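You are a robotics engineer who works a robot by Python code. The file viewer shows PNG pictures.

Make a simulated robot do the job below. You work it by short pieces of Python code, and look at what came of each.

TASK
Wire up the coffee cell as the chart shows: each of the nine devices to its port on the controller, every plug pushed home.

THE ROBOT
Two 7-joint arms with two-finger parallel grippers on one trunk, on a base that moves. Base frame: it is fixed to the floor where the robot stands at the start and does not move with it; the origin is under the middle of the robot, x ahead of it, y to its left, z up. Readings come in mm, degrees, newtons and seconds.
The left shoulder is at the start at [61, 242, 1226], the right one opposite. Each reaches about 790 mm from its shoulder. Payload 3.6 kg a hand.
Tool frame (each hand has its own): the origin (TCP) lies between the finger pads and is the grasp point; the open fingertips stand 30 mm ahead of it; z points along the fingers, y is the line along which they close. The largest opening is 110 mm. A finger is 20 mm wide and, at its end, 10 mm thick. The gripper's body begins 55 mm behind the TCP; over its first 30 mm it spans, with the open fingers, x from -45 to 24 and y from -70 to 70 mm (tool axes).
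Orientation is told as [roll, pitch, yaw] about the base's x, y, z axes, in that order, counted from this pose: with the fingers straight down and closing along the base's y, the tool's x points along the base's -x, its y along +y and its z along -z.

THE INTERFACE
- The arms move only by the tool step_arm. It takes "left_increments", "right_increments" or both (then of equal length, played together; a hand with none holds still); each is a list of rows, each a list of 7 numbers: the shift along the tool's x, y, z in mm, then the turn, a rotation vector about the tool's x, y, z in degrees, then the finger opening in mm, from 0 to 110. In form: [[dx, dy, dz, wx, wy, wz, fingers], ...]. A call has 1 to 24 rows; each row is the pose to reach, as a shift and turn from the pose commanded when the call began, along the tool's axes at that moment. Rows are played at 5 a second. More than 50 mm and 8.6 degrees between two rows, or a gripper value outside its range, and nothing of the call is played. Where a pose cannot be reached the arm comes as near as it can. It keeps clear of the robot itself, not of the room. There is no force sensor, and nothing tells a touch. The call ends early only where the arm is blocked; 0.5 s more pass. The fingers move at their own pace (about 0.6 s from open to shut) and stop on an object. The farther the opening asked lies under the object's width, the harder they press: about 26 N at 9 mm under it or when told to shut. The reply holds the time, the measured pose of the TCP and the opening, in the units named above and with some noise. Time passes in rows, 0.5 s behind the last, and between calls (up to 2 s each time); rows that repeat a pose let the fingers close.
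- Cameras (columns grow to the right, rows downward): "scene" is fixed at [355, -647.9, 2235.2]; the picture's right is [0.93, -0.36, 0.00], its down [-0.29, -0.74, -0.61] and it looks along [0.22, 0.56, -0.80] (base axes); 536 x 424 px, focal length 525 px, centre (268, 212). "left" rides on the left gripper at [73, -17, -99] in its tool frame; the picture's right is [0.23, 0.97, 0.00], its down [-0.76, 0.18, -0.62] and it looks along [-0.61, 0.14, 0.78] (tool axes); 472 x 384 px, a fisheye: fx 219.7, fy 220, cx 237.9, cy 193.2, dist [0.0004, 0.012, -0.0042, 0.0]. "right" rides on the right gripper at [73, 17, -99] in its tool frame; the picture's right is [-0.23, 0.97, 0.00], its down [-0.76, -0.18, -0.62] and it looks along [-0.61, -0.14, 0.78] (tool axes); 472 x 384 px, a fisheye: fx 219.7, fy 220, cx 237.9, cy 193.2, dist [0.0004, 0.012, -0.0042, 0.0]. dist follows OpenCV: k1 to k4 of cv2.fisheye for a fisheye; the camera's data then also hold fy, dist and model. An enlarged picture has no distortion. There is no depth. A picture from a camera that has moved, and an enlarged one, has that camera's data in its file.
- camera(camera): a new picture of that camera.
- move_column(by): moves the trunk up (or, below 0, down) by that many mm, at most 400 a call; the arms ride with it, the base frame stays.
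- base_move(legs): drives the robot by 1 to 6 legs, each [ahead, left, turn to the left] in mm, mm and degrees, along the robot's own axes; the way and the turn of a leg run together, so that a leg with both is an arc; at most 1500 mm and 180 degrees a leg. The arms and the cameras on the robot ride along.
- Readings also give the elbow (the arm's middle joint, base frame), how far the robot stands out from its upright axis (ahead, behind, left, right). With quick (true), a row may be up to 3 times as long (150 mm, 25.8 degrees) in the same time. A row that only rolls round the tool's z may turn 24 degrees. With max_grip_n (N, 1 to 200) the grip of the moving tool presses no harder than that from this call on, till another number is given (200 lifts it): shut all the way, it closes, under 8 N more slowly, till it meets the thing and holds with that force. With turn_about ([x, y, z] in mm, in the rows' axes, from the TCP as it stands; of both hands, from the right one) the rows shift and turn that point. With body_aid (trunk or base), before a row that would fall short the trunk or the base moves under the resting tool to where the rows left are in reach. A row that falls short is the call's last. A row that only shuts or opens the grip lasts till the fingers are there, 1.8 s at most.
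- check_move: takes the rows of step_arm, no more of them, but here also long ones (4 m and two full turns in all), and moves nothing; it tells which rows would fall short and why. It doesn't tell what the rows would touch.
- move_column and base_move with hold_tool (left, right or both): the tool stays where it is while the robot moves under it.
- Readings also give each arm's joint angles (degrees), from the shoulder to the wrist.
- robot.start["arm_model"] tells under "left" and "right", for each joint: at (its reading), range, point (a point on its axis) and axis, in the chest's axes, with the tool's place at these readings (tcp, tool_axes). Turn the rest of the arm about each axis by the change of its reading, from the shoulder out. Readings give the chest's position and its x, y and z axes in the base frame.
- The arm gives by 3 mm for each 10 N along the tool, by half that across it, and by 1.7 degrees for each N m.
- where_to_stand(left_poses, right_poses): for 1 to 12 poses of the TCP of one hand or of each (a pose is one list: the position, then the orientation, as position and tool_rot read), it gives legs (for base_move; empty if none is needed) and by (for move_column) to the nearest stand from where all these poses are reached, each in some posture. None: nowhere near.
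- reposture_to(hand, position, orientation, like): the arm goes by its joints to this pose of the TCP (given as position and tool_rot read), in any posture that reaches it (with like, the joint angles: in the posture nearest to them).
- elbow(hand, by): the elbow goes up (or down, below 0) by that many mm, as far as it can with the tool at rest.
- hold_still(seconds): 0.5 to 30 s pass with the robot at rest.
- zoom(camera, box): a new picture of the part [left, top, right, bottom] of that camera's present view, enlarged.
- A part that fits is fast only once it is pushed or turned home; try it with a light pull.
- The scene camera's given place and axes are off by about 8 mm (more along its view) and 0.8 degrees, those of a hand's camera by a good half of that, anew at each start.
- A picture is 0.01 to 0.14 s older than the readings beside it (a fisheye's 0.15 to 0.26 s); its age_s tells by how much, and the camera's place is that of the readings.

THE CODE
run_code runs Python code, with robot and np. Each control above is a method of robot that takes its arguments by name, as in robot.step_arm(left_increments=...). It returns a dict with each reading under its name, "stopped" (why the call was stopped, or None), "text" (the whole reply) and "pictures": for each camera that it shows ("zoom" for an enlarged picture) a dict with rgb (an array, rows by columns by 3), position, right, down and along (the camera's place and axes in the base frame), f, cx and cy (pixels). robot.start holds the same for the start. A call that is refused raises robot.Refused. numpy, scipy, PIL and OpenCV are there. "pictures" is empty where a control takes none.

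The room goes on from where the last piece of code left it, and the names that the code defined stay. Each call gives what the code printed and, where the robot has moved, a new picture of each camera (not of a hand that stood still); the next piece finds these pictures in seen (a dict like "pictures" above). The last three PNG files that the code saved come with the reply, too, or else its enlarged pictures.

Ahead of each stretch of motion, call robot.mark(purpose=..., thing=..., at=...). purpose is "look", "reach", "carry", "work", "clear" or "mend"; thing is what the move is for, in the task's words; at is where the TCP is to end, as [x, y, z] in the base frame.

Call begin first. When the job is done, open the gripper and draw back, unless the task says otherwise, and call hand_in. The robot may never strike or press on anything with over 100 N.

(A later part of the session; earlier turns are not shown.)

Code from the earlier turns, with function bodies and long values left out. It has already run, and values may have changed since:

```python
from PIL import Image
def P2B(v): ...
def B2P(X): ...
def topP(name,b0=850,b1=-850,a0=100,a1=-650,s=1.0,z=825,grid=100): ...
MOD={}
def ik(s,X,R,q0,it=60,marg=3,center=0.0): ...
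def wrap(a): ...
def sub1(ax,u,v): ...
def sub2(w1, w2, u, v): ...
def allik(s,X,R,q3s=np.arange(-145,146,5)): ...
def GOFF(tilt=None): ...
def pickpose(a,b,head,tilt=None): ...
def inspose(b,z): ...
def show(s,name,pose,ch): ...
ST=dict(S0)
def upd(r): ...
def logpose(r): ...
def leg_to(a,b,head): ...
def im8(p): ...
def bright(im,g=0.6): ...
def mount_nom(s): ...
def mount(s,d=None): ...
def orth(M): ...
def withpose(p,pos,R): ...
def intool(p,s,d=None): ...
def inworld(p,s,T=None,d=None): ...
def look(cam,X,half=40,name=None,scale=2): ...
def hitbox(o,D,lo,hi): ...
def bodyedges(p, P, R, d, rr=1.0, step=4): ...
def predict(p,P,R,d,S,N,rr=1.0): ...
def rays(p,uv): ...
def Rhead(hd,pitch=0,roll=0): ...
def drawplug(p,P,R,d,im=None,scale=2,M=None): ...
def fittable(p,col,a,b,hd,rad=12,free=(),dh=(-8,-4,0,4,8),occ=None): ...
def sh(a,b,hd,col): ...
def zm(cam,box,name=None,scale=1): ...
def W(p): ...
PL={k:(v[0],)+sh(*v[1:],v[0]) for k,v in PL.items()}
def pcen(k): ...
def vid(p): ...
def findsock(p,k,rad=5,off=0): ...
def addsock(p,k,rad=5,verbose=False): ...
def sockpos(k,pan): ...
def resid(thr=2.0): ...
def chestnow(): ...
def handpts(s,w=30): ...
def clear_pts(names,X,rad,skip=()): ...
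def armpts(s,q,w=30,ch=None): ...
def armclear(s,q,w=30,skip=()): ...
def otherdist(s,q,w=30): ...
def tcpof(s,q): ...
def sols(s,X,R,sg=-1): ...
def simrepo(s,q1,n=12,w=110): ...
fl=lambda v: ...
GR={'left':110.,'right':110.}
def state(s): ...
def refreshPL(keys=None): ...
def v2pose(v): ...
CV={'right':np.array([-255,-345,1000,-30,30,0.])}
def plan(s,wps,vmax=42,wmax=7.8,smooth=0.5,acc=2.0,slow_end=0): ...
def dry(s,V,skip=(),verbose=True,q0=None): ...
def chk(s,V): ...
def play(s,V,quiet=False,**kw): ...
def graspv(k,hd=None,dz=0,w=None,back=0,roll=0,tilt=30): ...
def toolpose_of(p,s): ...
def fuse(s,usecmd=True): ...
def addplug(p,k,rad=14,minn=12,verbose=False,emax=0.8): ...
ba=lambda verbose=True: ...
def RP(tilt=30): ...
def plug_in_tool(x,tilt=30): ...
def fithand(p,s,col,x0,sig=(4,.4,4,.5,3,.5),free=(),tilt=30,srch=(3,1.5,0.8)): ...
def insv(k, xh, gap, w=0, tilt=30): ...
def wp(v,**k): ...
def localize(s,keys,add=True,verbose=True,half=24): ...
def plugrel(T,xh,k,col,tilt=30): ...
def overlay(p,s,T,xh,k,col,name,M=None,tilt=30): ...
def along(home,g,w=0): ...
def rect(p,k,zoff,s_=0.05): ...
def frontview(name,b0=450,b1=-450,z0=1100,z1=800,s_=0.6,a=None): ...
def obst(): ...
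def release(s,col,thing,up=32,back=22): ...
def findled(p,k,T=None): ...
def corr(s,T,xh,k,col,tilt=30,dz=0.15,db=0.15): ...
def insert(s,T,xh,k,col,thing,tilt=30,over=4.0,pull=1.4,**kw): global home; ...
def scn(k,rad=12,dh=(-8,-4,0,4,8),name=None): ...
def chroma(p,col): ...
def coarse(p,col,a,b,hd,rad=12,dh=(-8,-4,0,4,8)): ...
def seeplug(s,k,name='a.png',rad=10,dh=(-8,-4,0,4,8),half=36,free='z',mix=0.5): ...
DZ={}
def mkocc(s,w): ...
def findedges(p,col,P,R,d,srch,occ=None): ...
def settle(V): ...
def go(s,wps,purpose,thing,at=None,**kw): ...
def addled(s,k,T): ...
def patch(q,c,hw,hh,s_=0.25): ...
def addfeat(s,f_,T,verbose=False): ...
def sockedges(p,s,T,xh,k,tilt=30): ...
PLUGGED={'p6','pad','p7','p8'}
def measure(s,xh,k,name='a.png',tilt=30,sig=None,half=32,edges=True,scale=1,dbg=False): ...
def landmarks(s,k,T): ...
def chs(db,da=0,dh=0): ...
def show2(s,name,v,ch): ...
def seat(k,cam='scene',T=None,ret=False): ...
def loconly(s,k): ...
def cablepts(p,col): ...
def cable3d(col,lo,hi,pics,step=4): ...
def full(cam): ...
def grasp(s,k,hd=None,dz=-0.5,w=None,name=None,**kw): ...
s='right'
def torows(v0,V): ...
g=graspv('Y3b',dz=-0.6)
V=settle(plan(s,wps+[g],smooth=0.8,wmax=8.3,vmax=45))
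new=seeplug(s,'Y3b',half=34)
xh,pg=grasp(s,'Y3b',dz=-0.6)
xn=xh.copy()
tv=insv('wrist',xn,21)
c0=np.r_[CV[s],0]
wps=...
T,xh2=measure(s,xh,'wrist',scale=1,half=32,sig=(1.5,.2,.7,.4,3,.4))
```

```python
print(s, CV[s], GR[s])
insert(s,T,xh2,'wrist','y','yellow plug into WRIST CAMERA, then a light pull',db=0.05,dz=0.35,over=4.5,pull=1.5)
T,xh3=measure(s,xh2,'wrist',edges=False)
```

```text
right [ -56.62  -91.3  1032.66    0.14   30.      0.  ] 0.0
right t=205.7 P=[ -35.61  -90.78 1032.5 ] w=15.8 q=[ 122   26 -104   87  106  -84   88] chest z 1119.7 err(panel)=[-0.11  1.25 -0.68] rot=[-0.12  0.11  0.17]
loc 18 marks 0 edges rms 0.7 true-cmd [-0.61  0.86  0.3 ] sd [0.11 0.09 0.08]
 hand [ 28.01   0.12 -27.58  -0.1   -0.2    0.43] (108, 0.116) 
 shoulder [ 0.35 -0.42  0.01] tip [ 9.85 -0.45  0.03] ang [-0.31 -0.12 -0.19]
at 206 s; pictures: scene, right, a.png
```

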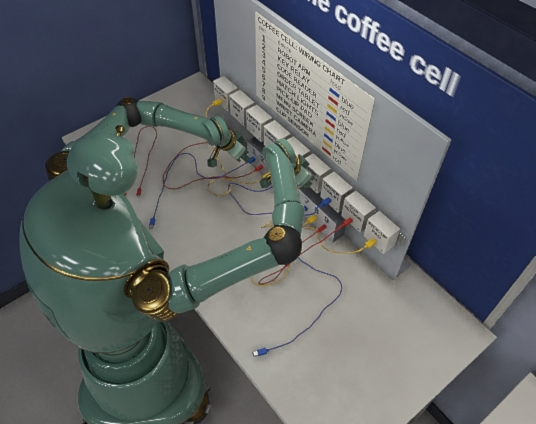

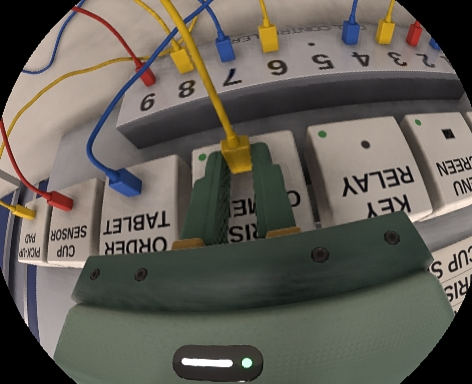

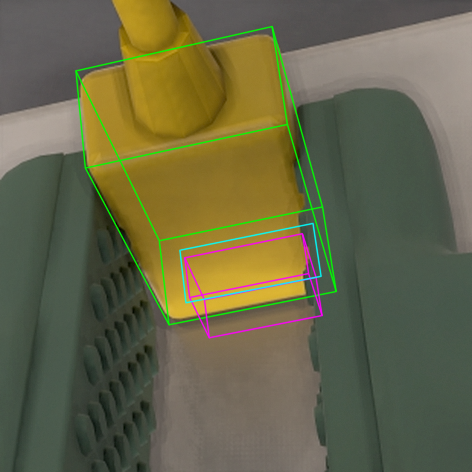

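```python
PLUGGED.add('wrist')
import inspect
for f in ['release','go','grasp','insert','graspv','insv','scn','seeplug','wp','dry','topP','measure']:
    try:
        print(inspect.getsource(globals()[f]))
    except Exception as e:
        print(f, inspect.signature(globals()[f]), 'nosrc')
print({k:np.round(v,1) for k,v in PL.items()})
print(CV,GR)
print(scn('B3b'))
```

```text
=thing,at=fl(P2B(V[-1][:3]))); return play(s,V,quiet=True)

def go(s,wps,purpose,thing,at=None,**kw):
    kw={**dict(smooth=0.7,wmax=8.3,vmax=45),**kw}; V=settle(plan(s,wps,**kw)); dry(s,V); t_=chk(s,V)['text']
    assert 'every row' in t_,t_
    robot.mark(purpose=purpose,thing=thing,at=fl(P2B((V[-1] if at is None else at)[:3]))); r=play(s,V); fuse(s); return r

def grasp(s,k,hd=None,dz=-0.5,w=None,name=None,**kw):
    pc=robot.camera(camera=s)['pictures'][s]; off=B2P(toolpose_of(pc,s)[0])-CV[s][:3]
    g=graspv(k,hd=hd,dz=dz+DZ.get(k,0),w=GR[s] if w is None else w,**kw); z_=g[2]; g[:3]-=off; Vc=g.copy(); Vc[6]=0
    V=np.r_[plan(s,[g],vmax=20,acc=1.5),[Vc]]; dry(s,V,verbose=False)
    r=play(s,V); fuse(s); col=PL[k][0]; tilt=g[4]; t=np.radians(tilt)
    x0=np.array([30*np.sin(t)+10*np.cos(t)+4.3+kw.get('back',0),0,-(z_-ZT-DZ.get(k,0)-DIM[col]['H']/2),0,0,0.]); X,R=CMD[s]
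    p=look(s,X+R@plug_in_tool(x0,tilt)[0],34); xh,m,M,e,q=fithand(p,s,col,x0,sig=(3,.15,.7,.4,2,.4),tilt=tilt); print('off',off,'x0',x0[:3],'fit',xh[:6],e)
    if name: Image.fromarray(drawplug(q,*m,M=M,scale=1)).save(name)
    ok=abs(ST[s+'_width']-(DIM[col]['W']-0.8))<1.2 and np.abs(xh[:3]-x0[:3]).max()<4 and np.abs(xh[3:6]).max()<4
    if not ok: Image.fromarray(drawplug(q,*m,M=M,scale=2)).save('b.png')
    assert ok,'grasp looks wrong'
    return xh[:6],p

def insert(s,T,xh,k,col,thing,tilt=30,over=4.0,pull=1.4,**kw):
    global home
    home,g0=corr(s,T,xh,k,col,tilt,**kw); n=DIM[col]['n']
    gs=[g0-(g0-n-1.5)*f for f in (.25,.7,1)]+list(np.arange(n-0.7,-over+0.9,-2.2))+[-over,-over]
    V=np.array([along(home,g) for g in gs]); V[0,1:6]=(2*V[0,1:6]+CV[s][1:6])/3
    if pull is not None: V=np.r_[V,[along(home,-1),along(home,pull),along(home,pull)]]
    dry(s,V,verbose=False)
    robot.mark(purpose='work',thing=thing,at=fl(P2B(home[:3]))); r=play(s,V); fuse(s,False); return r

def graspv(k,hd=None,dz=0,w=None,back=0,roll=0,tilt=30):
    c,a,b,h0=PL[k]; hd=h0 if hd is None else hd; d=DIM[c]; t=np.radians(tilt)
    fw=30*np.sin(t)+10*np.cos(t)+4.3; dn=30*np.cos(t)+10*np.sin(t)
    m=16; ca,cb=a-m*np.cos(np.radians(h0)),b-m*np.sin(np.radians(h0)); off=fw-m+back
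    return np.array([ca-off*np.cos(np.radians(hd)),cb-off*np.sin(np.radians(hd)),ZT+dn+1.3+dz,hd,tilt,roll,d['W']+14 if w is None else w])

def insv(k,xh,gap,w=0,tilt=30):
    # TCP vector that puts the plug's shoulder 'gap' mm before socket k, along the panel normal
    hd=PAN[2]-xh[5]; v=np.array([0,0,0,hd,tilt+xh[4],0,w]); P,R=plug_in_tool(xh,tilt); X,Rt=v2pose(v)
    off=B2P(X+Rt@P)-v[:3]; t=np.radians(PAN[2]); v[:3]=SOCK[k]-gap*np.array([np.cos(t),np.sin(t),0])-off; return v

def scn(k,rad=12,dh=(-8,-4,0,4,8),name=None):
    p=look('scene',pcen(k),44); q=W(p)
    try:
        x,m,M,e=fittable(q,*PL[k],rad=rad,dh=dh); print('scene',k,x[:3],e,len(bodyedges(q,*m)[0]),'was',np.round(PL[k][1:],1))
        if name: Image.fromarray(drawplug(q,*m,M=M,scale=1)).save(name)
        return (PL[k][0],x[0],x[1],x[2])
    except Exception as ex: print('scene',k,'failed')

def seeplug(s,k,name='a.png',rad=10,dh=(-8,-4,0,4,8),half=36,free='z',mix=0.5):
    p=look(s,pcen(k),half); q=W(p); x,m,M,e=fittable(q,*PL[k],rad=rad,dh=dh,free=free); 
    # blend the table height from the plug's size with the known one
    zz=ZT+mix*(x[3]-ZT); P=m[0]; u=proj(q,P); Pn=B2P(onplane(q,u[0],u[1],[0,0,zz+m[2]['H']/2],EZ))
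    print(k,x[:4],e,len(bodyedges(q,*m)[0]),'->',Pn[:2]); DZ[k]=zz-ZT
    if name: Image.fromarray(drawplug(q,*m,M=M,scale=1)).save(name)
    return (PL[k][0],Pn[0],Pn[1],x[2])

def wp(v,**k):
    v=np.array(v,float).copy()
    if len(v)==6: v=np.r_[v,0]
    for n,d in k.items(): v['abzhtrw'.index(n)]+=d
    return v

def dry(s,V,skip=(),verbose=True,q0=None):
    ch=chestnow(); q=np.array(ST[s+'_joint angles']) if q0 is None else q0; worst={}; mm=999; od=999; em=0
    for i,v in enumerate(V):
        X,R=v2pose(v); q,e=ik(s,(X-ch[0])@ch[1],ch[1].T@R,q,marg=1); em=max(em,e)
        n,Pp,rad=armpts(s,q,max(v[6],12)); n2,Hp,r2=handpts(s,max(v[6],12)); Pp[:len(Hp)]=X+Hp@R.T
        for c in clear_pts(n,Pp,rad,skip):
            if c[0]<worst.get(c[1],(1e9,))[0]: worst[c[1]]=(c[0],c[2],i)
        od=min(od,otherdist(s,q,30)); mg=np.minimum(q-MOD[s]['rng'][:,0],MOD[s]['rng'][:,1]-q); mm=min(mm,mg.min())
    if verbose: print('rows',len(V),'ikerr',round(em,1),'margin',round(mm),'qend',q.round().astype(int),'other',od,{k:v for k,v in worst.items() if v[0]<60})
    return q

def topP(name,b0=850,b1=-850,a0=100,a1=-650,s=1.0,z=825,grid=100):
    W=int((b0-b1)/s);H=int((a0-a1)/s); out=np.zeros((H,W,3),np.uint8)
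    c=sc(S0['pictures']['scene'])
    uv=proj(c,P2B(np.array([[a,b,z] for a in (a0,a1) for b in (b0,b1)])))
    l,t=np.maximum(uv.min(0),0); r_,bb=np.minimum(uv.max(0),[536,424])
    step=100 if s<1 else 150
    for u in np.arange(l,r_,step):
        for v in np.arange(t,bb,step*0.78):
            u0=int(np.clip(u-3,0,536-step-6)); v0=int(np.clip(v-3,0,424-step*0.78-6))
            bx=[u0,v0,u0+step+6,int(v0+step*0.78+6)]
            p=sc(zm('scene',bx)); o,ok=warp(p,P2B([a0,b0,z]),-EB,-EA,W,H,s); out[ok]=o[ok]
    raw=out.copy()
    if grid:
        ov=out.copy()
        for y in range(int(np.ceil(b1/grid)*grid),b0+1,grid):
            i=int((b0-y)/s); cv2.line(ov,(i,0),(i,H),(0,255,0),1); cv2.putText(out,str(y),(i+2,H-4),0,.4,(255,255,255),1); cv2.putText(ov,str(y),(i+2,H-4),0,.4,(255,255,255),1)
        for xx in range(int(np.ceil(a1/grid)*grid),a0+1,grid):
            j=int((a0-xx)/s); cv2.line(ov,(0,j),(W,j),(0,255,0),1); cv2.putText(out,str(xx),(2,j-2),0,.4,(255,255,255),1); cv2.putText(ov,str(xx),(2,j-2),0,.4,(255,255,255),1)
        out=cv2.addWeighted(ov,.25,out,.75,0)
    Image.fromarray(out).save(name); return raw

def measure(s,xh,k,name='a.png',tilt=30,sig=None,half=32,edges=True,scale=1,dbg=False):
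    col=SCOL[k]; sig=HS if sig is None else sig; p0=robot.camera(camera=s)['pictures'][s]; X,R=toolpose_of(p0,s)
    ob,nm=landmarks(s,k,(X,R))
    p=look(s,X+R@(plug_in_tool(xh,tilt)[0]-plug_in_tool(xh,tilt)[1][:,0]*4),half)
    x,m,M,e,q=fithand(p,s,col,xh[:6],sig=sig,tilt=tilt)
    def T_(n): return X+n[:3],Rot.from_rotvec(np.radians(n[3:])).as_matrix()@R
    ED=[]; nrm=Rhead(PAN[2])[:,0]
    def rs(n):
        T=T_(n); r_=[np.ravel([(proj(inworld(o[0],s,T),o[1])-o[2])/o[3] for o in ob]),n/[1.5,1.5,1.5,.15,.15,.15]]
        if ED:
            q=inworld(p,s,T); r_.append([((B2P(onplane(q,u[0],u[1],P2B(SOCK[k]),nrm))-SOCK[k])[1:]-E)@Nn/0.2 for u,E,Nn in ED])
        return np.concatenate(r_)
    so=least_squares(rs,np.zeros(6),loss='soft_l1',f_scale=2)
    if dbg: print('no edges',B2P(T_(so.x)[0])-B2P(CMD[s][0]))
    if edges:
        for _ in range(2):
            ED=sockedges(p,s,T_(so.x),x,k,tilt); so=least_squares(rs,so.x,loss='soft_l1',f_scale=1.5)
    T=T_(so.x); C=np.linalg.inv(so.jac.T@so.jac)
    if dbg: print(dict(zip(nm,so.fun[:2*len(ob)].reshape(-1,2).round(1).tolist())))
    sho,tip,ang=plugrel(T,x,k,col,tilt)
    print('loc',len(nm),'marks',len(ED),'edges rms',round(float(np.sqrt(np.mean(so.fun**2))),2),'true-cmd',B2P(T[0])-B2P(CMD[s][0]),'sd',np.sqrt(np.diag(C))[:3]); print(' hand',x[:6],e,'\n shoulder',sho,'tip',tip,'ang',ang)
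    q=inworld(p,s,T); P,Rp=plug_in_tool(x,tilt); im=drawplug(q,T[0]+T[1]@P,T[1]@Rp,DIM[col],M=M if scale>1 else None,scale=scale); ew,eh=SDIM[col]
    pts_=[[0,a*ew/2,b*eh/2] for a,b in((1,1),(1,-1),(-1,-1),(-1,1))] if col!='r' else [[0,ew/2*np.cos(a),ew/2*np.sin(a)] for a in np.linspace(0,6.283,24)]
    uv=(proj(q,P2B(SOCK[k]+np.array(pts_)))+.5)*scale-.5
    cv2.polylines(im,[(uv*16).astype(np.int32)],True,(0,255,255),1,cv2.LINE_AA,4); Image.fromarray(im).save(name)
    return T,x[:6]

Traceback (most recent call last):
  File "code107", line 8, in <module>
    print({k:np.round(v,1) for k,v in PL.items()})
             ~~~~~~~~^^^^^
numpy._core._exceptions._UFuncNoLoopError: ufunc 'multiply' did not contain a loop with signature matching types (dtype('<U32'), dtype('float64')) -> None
at 206 s; pictures: none, as the robot has not moved
```

```python
print({k:(v[0],np.round(v[1:],1)) for k,v in PL.items() if k in ('R1a','R1b','R0i','B1a','B3b')})
print(CV,GR)
print(scn('B3b',name='b.png'))
for k in ('R1a','R1b','B1a'): print(scn(k))
topP('a.png',b0=600,b1=-600,a0=50,a1=-550,s=1.0)
```

```text
{'R0i': ('r', array([-27. , 349.9, -38. ])), 'R1a': ('r', array([-435.1,  359. , -130.6])), 'R1b': ('r', array([-399. ,  327.2, -131.4])), 'B1a': ('b', array([-428.8,  190.1, -133.8])), 'B3b': ('b', array([-422.9, -366.1,  158.9]))}
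{'right': array([ -35.5 ,  -92.03, 1033.18,   -0.62,   30.24,   -0.01]), 'left': array([-62.93, 184.64, 927.9 ,   0.38,  29.74,   0.01])} {'left': 25.65, 'right': 0.0}
scene B3b [-422.84 -366.06  158.92] (27, 0.1115727783803531) 40 was [-422.9 -366.1  158.9]
('b', np.float64(-422.83714799688), np.float64(-366.06330275270903), np.float64(158.91540966131382))
scene R1a [-435.15  358.88 -133.46] (5, 0.07727926377649535) 30 was [-435.1  359.  -130.6]
('r', np.float64(-435.1486731885245), np.float64(358.88076816576796), np.float64(-133.45684391260076))
scene R1b [-398.78  326.79 -131.16] (22, 0.30860081106134507) 30 was [-399.   327.2 -131.4]
('r', np.float64(-398.7822582691131), np.float64(326.79262196377175), np.float64(-131.16372389125038))
scene B1a [-428.25  189.94 -133.71] (22, 0.17202564211486804) 34 was [-428.8  190.1 -133.8]
('b', np.float64(-428.24584720780695), np.float64(189.94156138173045), np.float64(-133.70918882686217))
at 206 s; pictures: b.png, a.png
```

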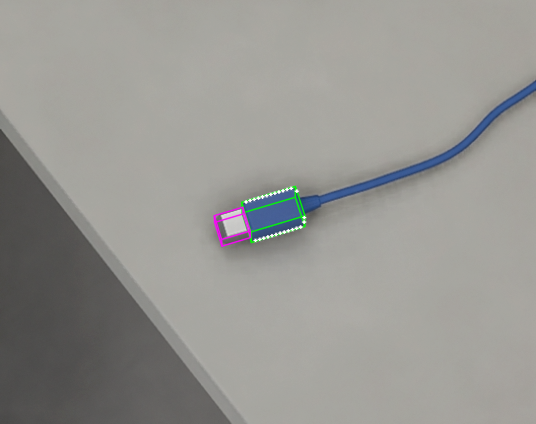

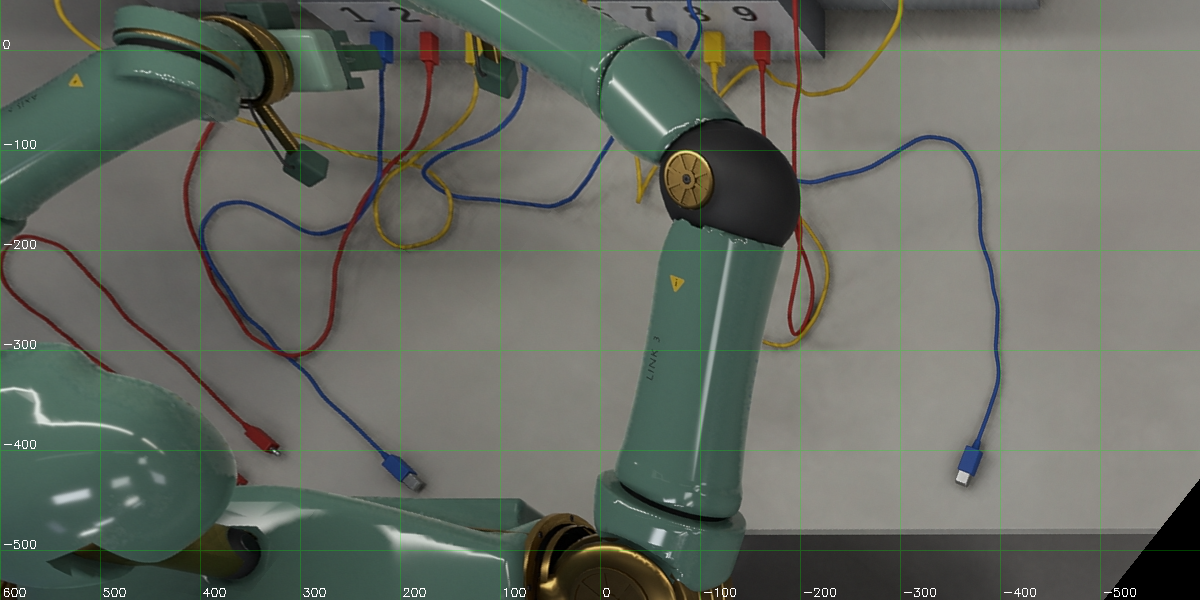

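```python
s='right'
release(s,'y','yellow plug at WRIST CAMERA'); fuse(s)
PL['B3b']=scn('B3b')
g=graspv('B3b'); c0=np.r_[CV[s],GR[s]]; print(g,c0)
mid=np.array([-250,-290,1060,80,24,0,g[6]])
wpsR=[wp(c0,a=-70,b=-20,z=25,h=15),mid,wp(g,z=70,h=-8),wp(g,z=28)]
V=settle(plan(s,wpsR,smooth=0.8,wmax=8.3,vmax=45)); dry(s,V); print(chk(s,V)['text'])
```

```text
scene B3b [-422.86 -366.07  158.96] (27, 0.11866847021680596) 40 was [-422.9 -366.1  158.9]
[-396.77 -376.11  853.27  158.96   30.      0.     28.65] [ -57.5   -92.03 1065.18   -0.62   30.24   -0.01   27.75]
rows 23 ikerr 0.2 margin 2 qend [ 104   92 -105  120  147 -121  -90] other 186 {'devs': (33.2, 'tip', 0), 'table': (29.3, 'tip', 22)}
every row is in reach
at 207 s; pictures: scene, right, 2048_zoom.png
```

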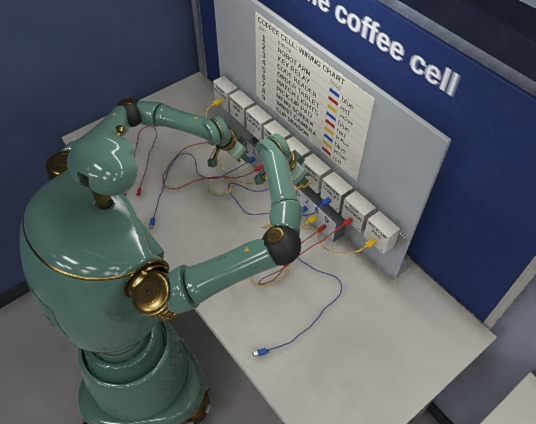

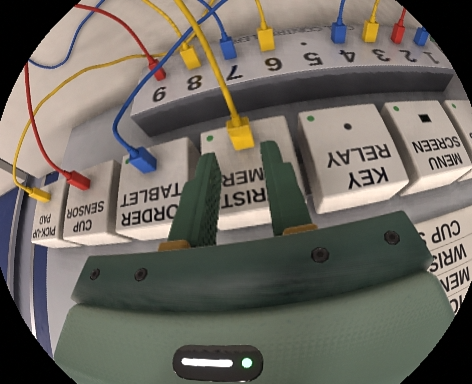

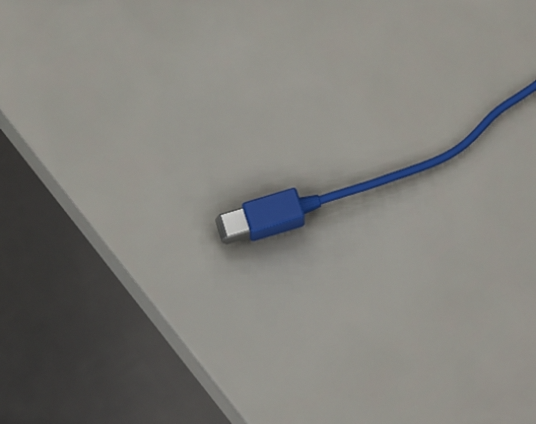

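```python
print(MOD[s]['rng'])
def qpath(s,V):
    ch=chestnow(); q=np.array(ST[s+'_joint angles']); out=[]
    for v in V:
        X,R=v2pose(v); q,e=ik(s,(X-ch[0])@ch[1],ch[1].T@R,q,marg=1); out.append(np.r_[v[:5],q,e])
    return np.array(out)
np.set_printoptions(linewidth=200)
print(qpath(s,np.r_[V,[g]]).round(0))
print(chk(s,np.r_[V,[g]])['text'])
```

```text
[[ -66.  170.]
 [ -23.  147.]
 [-147.  147.]
 [   2.  144.]
 [-164.  164.]
 [-164.  164.]
 [-172.  172.]]
[[ -66.  -95. 1068.    1.   30.  127.   30. -103.   94.  110.  -88.   90.    0.]
 [ -92. -103. 1077.    7.   30.  129.   35. -101.  101.  111.  -88.   86.    0.]
 [-123. -117. 1085.   15.   30.  129.   42.  -99.  108.  114.  -88.   79.    0.]
 [-143. -136. 1086.   23.   29.  128.   48.  -97.  112.  117.  -87.   68.    0.]
 [-159. -158. 1082.   31.   29.  127.   54.  -94.  115.  120.  -87.   57.    0.]
 [-174. -179. 1079.   39.   28.  125.   59.  -93.  116.  125.  -88.   45.    0.]
 [-189. -201. 1075.   47.   27.  124.   64.  -91.  116.  130.  -90.   33.    0.]
 [-204. -223. 1071.   55.   26.  123.   69.  -90.  116.  136.  -93.   22.    0.]
 [-219. -244. 1068.   63.   26.  122.   72.  -89.  115.  141.  -97.   12.    0.]
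 [-234. -266. 1064.   71.   25.  122.   76.  -89.  115.  147. -101.    2.    0.]
 [-249. -284. 1057.   79.   24.  121.   79.  -89.  114.  151. -106.   -7.    0.]
 [-265. -298. 1046.   87.   25.  119.   81.  -89.  114.  154. -109.  -15.    0.]
 [-281. -308. 1031.   95.   25.  117.   84.  -89.  115.  157. -111.  -24.    0.]
 [-298. -318. 1015.  103.   26.  116.   86.  -90.  116.  159. -114.  -33.    0.]
 [-314. -328. 1000.  111.   27.  114.   88.  -92.  116.  160. -116.  -41.    0.]
 [-331. -338.  985.  119.   27.  112.   90.  -93.  117.  161. -119.  -48.    0.]
 [-348. -347.  969.  127.   28.  111.   91.  -94.  117.  162. -122.  -56.    0.]
 [-364. -357.  954.  135.   29.  110.   93.  -96.  118.  161. -125.  -63.    0.]
 [-380. -366.  937.  143.   29.  108.   94.  -98.  119.  160. -127.  -70.    0.]
 [-392. -373.  914.  151.   30.  106.   94. -101.  120.  155. -126.  -79.    0.]
 [-396. -376.  890.  157.   30.  105.   93. -104.  120.  150. -123.  -87.    0.]
 [-397. -376.  883.  159.   30.  104.   92. -105.  120.  148. -122.  -89.    0.]
 [-397. -376.  881.  159.   30.  104.   92. -105.  120.  147. -121.  -90.    0.]
 [-397. -376.  853.  159.   30.  102.   91. -109.  118.  141. -114.  -95.    0.]]
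every row is in reach
at 207 s; pictures: scene
```

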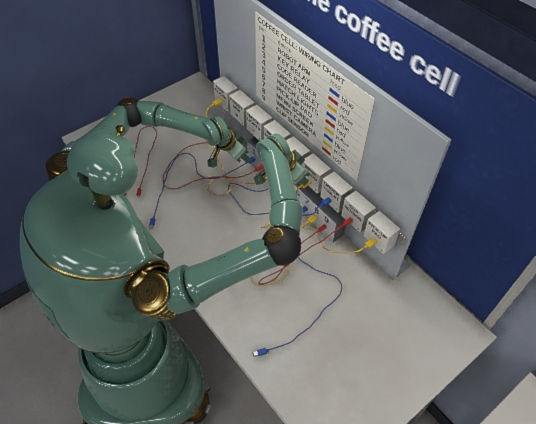

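```python
mid=np.array([-250,-290,1045,80,20,0,g[6]]); mid2=np.array([-350,-350,960,125,21,0,g[6]])
wpsR=[wp(c0,a=-70,b=-20,z=20,h=15),mid,mid2,wp(g,z=55,h=-7,t=-2),wp(g,z=28)]
V=settle(plan(s,wpsR,smooth=0.8,wmax=8.3,vmax=45)); Q=qpath(s,V); print(Q[:,9].max())
assert Q[:,9].max()<160
go(s,wpsR,'reach','blue plug for MENU SCREEN',at=g,smooth=0.8)
PL['B3b']=seeplug(s,'B3b',half=32)
```

```text
153.65411643593063
rows 23 ikerr 0.2 margin 10 qend [ 105   92 -106  120  147 -122  -90] other 186 {'devs': (33.3, 'tip', 0), 'table': (29.3, 'tip', 22)}
right t=212.2 P=[-397.13 -375.28  880.5 ] w=27.6 q=[  98   92  -99  120  147 -121  -90] chest z 1119.6 err(panel)=[-0.36  0.83 -0.77] rot=[ 0.16 -0.21  0.04]
B3b [-423.14 -366.05  159.29  819.25] (151, 0.3241094484929929) 173 -> [-422.11 -366.58]
at 212 s; pictures: scene, right, a.png
```

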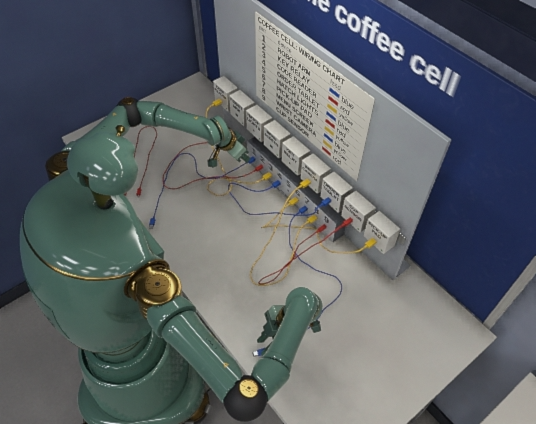

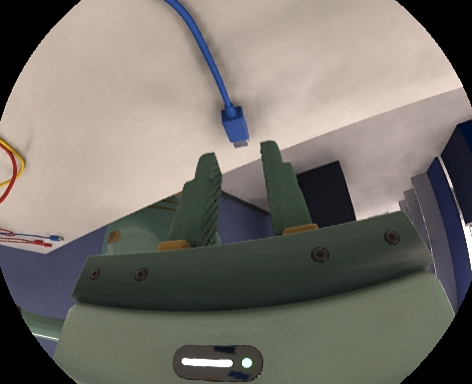

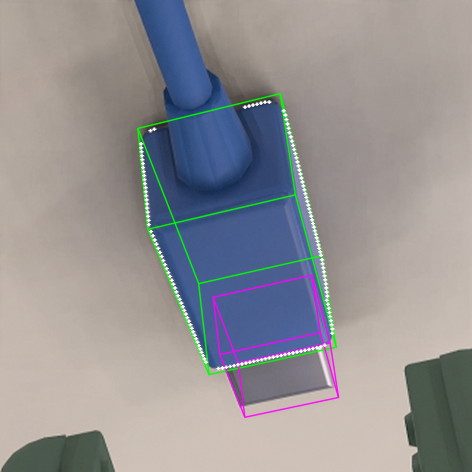

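```python
topP('a.png',b0=700,b1=-400,a0=50,a1=-550,s=1.0)
p=look('scene',P2B([-100,0,880]),220); Image.fromarray(p['rgb']).resize((1072,848),Image.LANCZOS).save('b.png')
s='left'
PL['R1b']=scn('R1b')
g=graspv('R1b'); c0=np.r_[CV[s],GR[s]]; print(g,c0)
mid=np.array([-260,290,1010,-70,22,0,g[6]])
wpsL=[wp(c0,a=-70,b=20,z=30,h=-15),mid,wp(g,z=55,h=7,t=-2),wp(g,z=28)]
V=settle(plan(s,wpsL,smooth=0.8,wmax=8.3,vmax=45)); dry(s,V); print(qpath(s,np.r_[V,[g]]).round(0)); print(chk(s,V)['text'])
```

```text
scene R1b [-398.83  326.75 -131.17] (22, 0.313946672826937) 30 was [-399.   327.2 -131.4]
[-380.43  347.79  853.27 -131.17   30.      0.     25.65] [-62.93 184.64 927.9    0.38  29.74   0.01  25.65]
rows 19 ikerr 0.2 margin 12 qend [ 75  88 -77 129 140 -96 -65] other 511 {'ctrl': (39.8, 'tip', 0), 'devs': (53.3, 'box', 0), 'table': (29.3, 'tip', 18)}
[[ -72.  187.  932.   -2.   30.   94.   36.  -83.  101.   87.  -96.   93.    0.]
 [-100.  196.  944.   -8.   30.   95.   41.  -82.  108.   89.  -95.   89.    0.]
 [-132.  207.  957.  -16.   29.   95.   47.  -80.  116.   93.  -94.   81.    0.]
 [-155.  220.  967.  -24.   28.   95.   53.  -78.  120.   97.  -92.   71.    0.]
 [-174.  232.  975.  -33.   27.   95.   57.  -76.  123.  103.  -91.   60.    0.]
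 [-193.  245.  983.  -41.   26.   95.   61.  -74.  124.  110.  -90.   49.    0.]
 [-212.  258.  990.  -49.   25.   95.   65.  -72.  125.  116.  -91.   39.    0.]
 [-231.  270.  998.  -57.   24.   96.   68.  -71.  126.  123.  -93.   29.    0.]
 [-250.  283. 1003.  -65.   23.   96.   72.  -70.  127.  130.  -96.   20.    0.]
 [-268.  293. 1000.  -74.   23.   94.   75.  -69.  128.  134.  -97.    9.    0.]
 [-287.  303.  987.  -82.   23.   91.   79.  -68.  130.  136.  -96.   -2.    0.]
 [-305.  312.  972.  -90.   24.   88.   82.  -68.  131.  138.  -94.  -14.    0.]
 [-323.  320.  957.  -98.   25.   85.   85.  -69.  131.  139.  -94.  -26.    0.]
 [-342.  329.  941. -107.   26.   83.   88.  -71.  132.  141.  -94.  -37.    0.]
 [-359.  338.  925. -115.   27.   80.   89.  -73.  132.  141.  -95.  -47.    0.]
 [-373.  344.  906. -123.   28.   78.   90.  -75.  132.  141.  -96.  -56.    0.]
 [-379.  347.  888. -129.   30.   76.   88.  -77.  130.  140.  -96.  -63.    0.]
 [-380.  348.  882. -131.   30.   76.   88.  -77.  129.  140.  -96.  -65.    0.]
 [-380.  348.  881. -131.   30.   75.   88.  -77.  129.  140.  -96.  -65.    0.]
 [-380.  348.  853. -131.   30.   73.   86.  -80.  128.  134.  -92.  -68.    0.]]
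every row is in reach
at 212 s; pictures: scene, a.png, b.png
```

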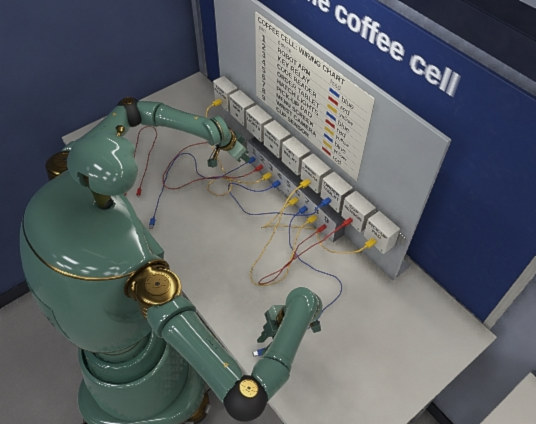

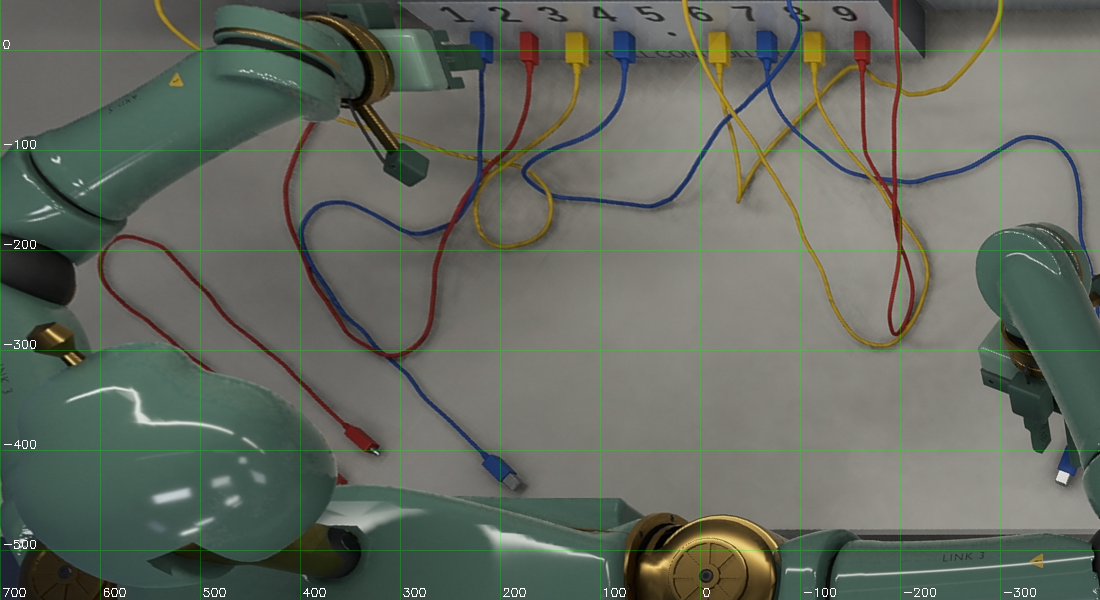

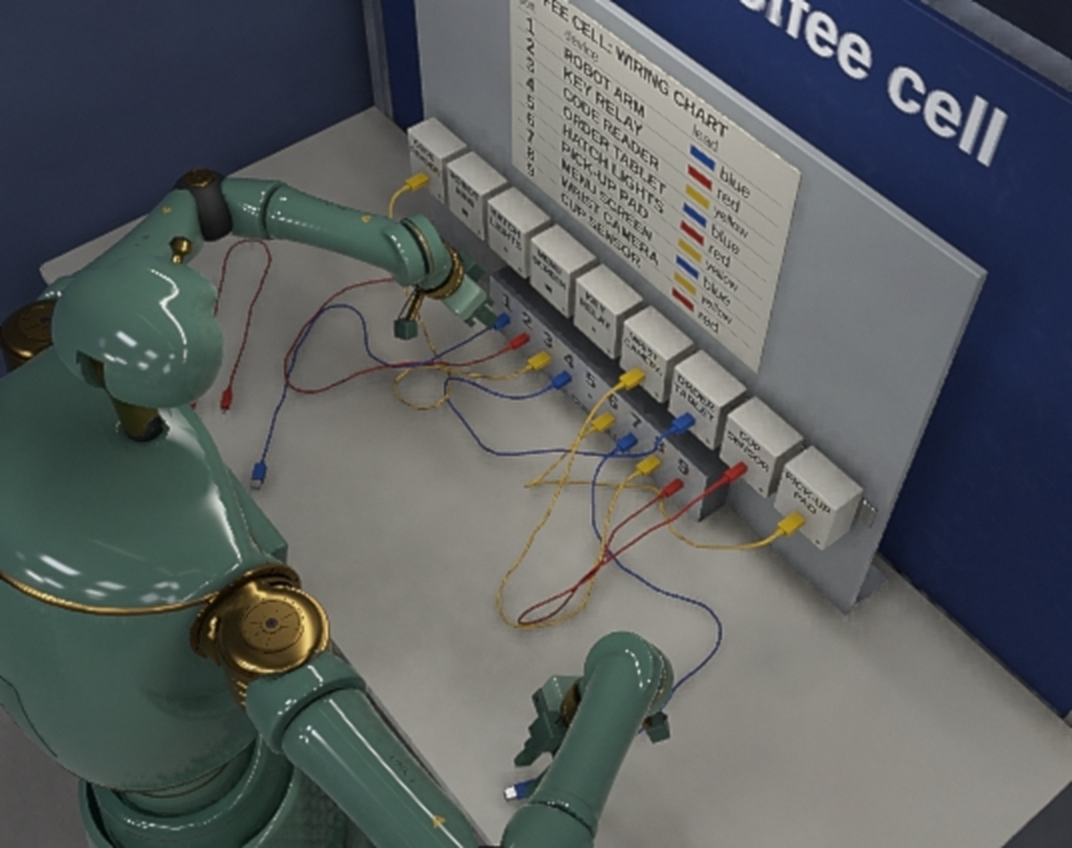

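```python
go(s,wpsL,'reach','red plug for port 5',at=g,smooth=0.8)
PL['R1b']=seeplug(s,'R1b',half=32)
print(seeplug(s,'R1a',half=32,name='b.png'))
```

```text
rows 19 ikerr 0.2 margin 12 qend [ 75  88 -77 129 140 -96 -65] other 511 {'ctrl': (39.8, 'tip', 0), 'devs': (53.3, 'box', 0), 'table': (29.3, 'tip', 18)}
left t=216.4 P=[-379.77  347.49  880.8 ] w=26.1 q=[ 72  87 -74 129 140 -96 -65] chest z 1119.7 err(panel)=[ 0.66 -0.3  -0.47] rot=[-0.31  0.04  0.12]
R1b [-398.96  328.16 -131.39  822.15] (102, 0.4820868252674793) 155 -> [-399.43  327.49]
R1a [-435.67  358.86 -131.41  821.31] (122, 0.24212320480179936) 147 -> [-435.85  358.73]
('r', np.float64(-435.8487373835339), np.float64(358.7331802684646), np.float64(-131.40814247847553))
at 216 s; pictures: scene, left, a.png, b.png
```

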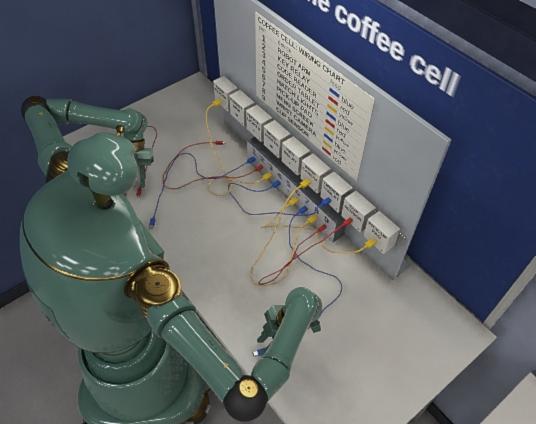

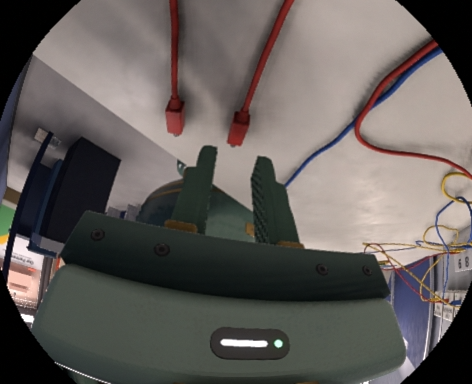

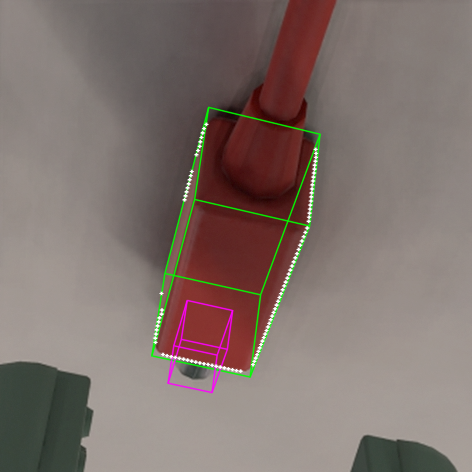

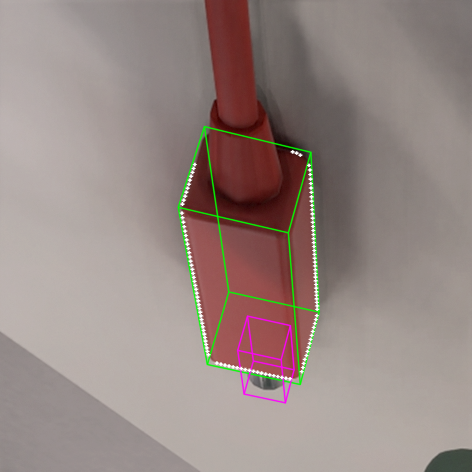

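```python
p=look(s,pcen('R1b'),30); Image.fromarray(p['rgb']).resize((944,944),Image.LANCZOS).save('a.png')
```

```text
at 216 s; pictures: a.png
```

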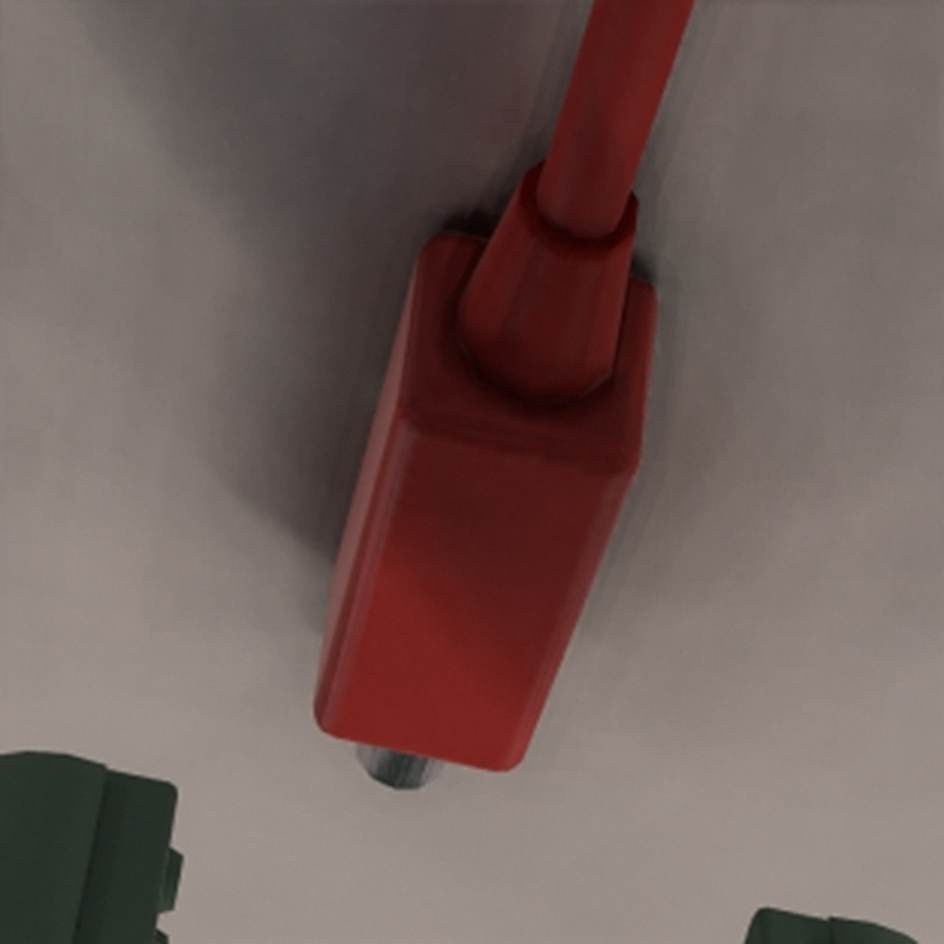

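```python
PL['R1a']=('r',-435.85,358.73,-131.4)
DZ['R1b']=0.15; PL['R1b']=('r',-399.6,327.2,-131.3)
xh,pg=grasp(s,'R1b',dz=-0.3,name='a.png')
xn=xh.copy(); xn[3:6]=0
tv=insv('p5',xn,22); tv[1]-=1; c0=np.r_[CV[s],0]; print(tv,c0)
mid=np.array([-310,230,985,-70,22,0,0]); mid2=np.array([-230,90,975,-25,26,0,0])
wpsL=[wp(c0,z=55,h=6),mid,mid2,wp(tv,a=-75,z=40,b=6),wp(tv,a=-25,z=8),tv]
V=settle(plan(s,wpsL,smooth=0.8,wmax=8.3,vmax=45)); dry(s,V); print(qpath(s,V).round(0)); print(chk(s,V)['text'])
```

```text
left t=217.9 P=[-382.32  348.37  851.9 ] w=10.9 q=[ 69  86 -76 127 134 -92 -69] chest z 1119.7 err(panel)=[-0.97 -0.09 -0.91] rot=[-0.27  0.12 -0.1 ]
off [ 0.21 -0.25  0.31] x0 [ 27.96   0.   -26.16] fit [ 28.52  -0.18 -26.43  -0.13  -0.16  -0.84] (65, 0.074)
[-59.24   0.12 897.16   0.14  30.     0.     0.  ] [-381.36  348.46  852.81 -131.3    30.      0.      0.  ]
rows 22 ikerr 0.2 margin 3 qend [ 95   2 -89  73  82 -95 103] other 326 {'table': (10.4, 'tip', 0), 'devs': (42.5, 'box', 21), 'ctrl': (26.8, 'tip', 21)}
[[-381.  348.  862. -130.   30.   70.   87.  -75.  128.  136.  -93.  -67.    0.]
 [-379.  345.  889. -126.   30.   72.   89.  -73.  130.  139.  -94.  -61.    0.]
 [-373.  335.  913. -119.   29.   75.   90.  -71.  133.  141.  -93.  -53.    0.]
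 [-364.  319.  927. -112.   28.   77.   89.  -69.  135.  139.  -91.  -42.    0.]
 [-353.  302.  938. -104.   27.   79.   87.  -67.  137.  136.  -89.  -30.    0.]
 [-343.  285.  949.  -96.   26.   81.   84.  -66.  139.  133.  -88.  -17.    0.]
 [-333.  268.  960.  -88.   25.   83.   80.  -65.  140.  130.  -89.   -3.    0.]
 [-323.  251.  971.  -80.   23.   87.   75.  -66.  141.  127.  -91.   13.    0.]
 [-311.  232.  980.  -72.   23.   90.   69.  -67.  141.  124.  -93.   28.    0.]
 [-299.  210.  983.  -64.   23.   93.   63.  -69.  140.  120.  -95.   42.    0.]
 [-285.  186.  982.  -56.   23.   95.   57.  -72.  139.  115.  -96.   56.    0.]
 [-270.  161.  980.  -48.   24.   97.   50.  -75.  137.  110.  -97.   69.    0.]
 [-256.  136.  978.  -40.   25.   99.   43.  -79.  135.  106.  -99.   82.    0.]
 [-241.  111.  976.  -32.   25.  101.   37.  -82.  131.  103. -102.   94.    0.]
 [-221.   85.  970.  -24.   26.  102.   30.  -85.  125.  100. -103.  104.    0.]
 [-194.   59.  961.  -16.   27.  103.   23.  -88.  117.   97. -105.  112.    0.]
 [-164.   34.  949.   -8.   29.  102.   16.  -90.  107.   94. -105.  117.    0.]
 [-132.   14.  934.   -2.   30.  100.   10.  -91.   96.   91. -104.  118.    0.]
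 [ -97.    3.  915.   -0.   30.   97.    6.  -90.   85.   87. -101.  112.    0.]
 [ -69.    1.  901.    0.   30.   95.    3.  -89.   76.   83.  -96.  105.    0.]
 [ -61.    0.  898.    0.   30.   95.    3.  -89.   74.   82.  -95.  103.    0.]
 [ -59.    0.  897.    0.   30.   95.    2.  -89.   73.   82.  -95.  103.    0.]]
every row is in reach
at 218 s; pictures: scene, left, a.png
```

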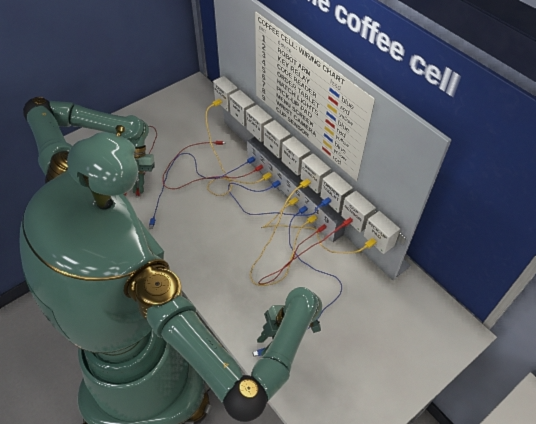

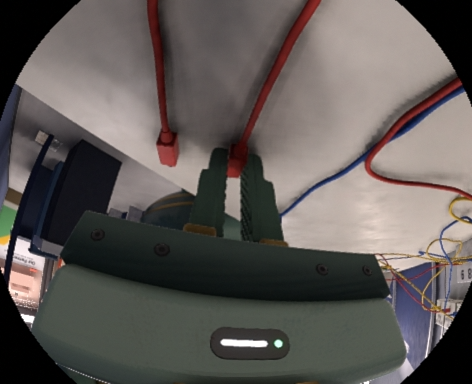

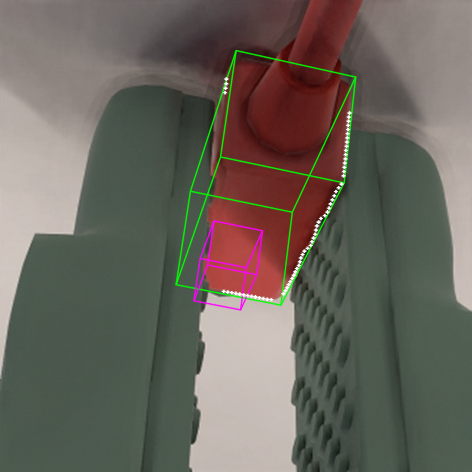

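```python
mid=np.array([-275,275,985,-75,23,0,0]); mid2=np.array([-195,110,980,-28,26,0,0])
wpsL=[wp(c0,z=55,h=6,a=5),mid,mid2,wp(tv,a=-68,z=42,b=10,h=-3),wp(tv,a=-22,z=8),tv]
go(s,wpsL,'carry','red plug to port 5',smooth=0.8)
T,xh2=measure(s,xh,'p5',scale=2,half=28,sig=(1.5,.15,.6,.4,3,.4))
```

```text
rows 21 ikerr 0.3 margin 12 qend [ 95   2 -90  73  82 -94 103] other 331 {'table': (10.9, 'tip', 0), 'devs': (42.5, 'box', 20), 'ctrl': (26.8, 'tip', 20)}
left t=222.5 P=[-59.6    0.53 899.2 ] w=10.8 q=[ 98   3 -93  74  84 -92 104] chest z 1118.3 err(panel)=[-0.36  0.41  2.04] rot=[-0.22 -0.17 -0.09]
loc 6 marks 17 edges rms 0.61 true-cmd [-0.99 -0.4   3.05] sd [0.2  0.12 0.19]
 hand [ 27.78  -0.22 -26.2   -0.75   0.51  -0.5 ] (84, 0.083) 
 shoulder [-23.67  -1.67   3.36] tip [-14.17  -1.79   3.3 ] ang [-1.03  0.37 -0.71]
at 223 s; pictures: scene, left, a.png
```

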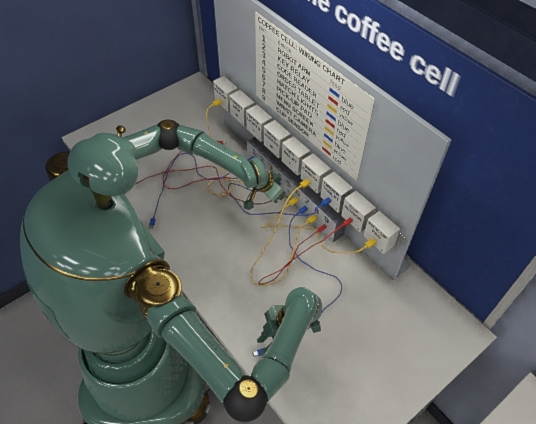

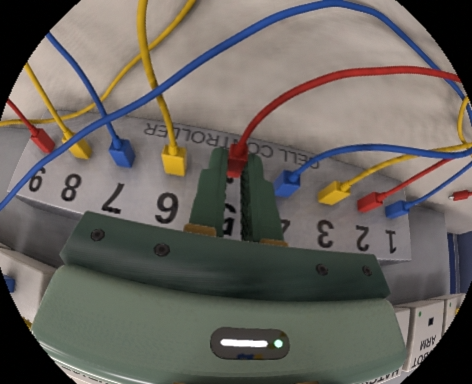

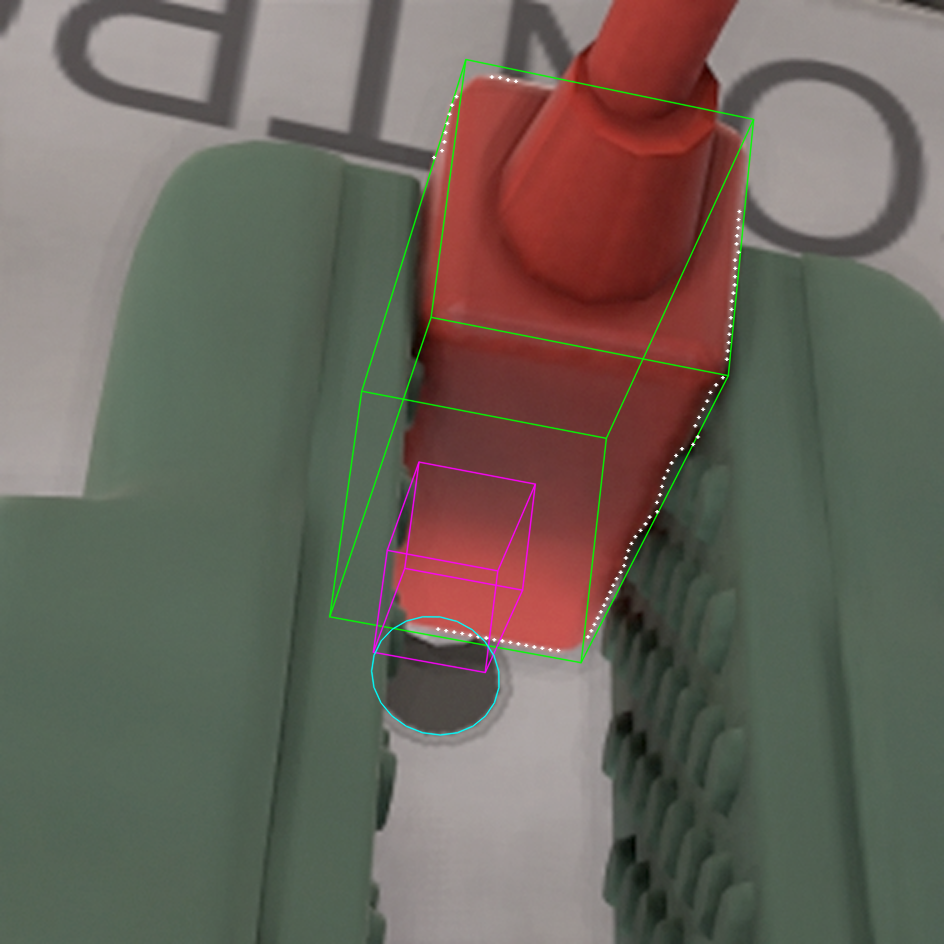

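```python
pc=robot.camera(camera=s); print({k:v for k,v in pc.items() if k not in ('pictures','text')})
print(B2P(toolpose_of(pc['pictures'][s],s)[0])-CV[s][:3])
T,xh2=measure(s,xh2,'p5',scale=2,half=28,sig=(1.5,.15,.6,.4,3,.4),dbg=True)
topP('b.png',b0=700,b1=-400,a0=50,a1=-550,s=1.0)
```

```text
{'stopped': None, 'taken': ''}
[-0.71 -0.25  1.57]
no edges [-0.94 -1.03  2.92]
{'d1': [0.4, -1.5], 'd2': [-0.7, -0.4], 'd3': [-0.8, -0.2], 'd6': [-1.4, -0.4], 'd7': [-1.4, -0.2], 'd8': [-0.1, -0.9]}
loc 6 marks 17 edges rms 0.61 true-cmd [-0.99 -0.4   3.05] sd [0.2  0.12 0.19]
 hand [ 27.59  -0.24 -26.12  -0.63   0.66  -0.48] (84, 0.081) 
 shoulder [-23.85  -1.69   3.44] tip [-14.36  -1.81   3.35] ang [-0.91  0.51 -0.69]
at 223 s; pictures: a.png, b.png
```

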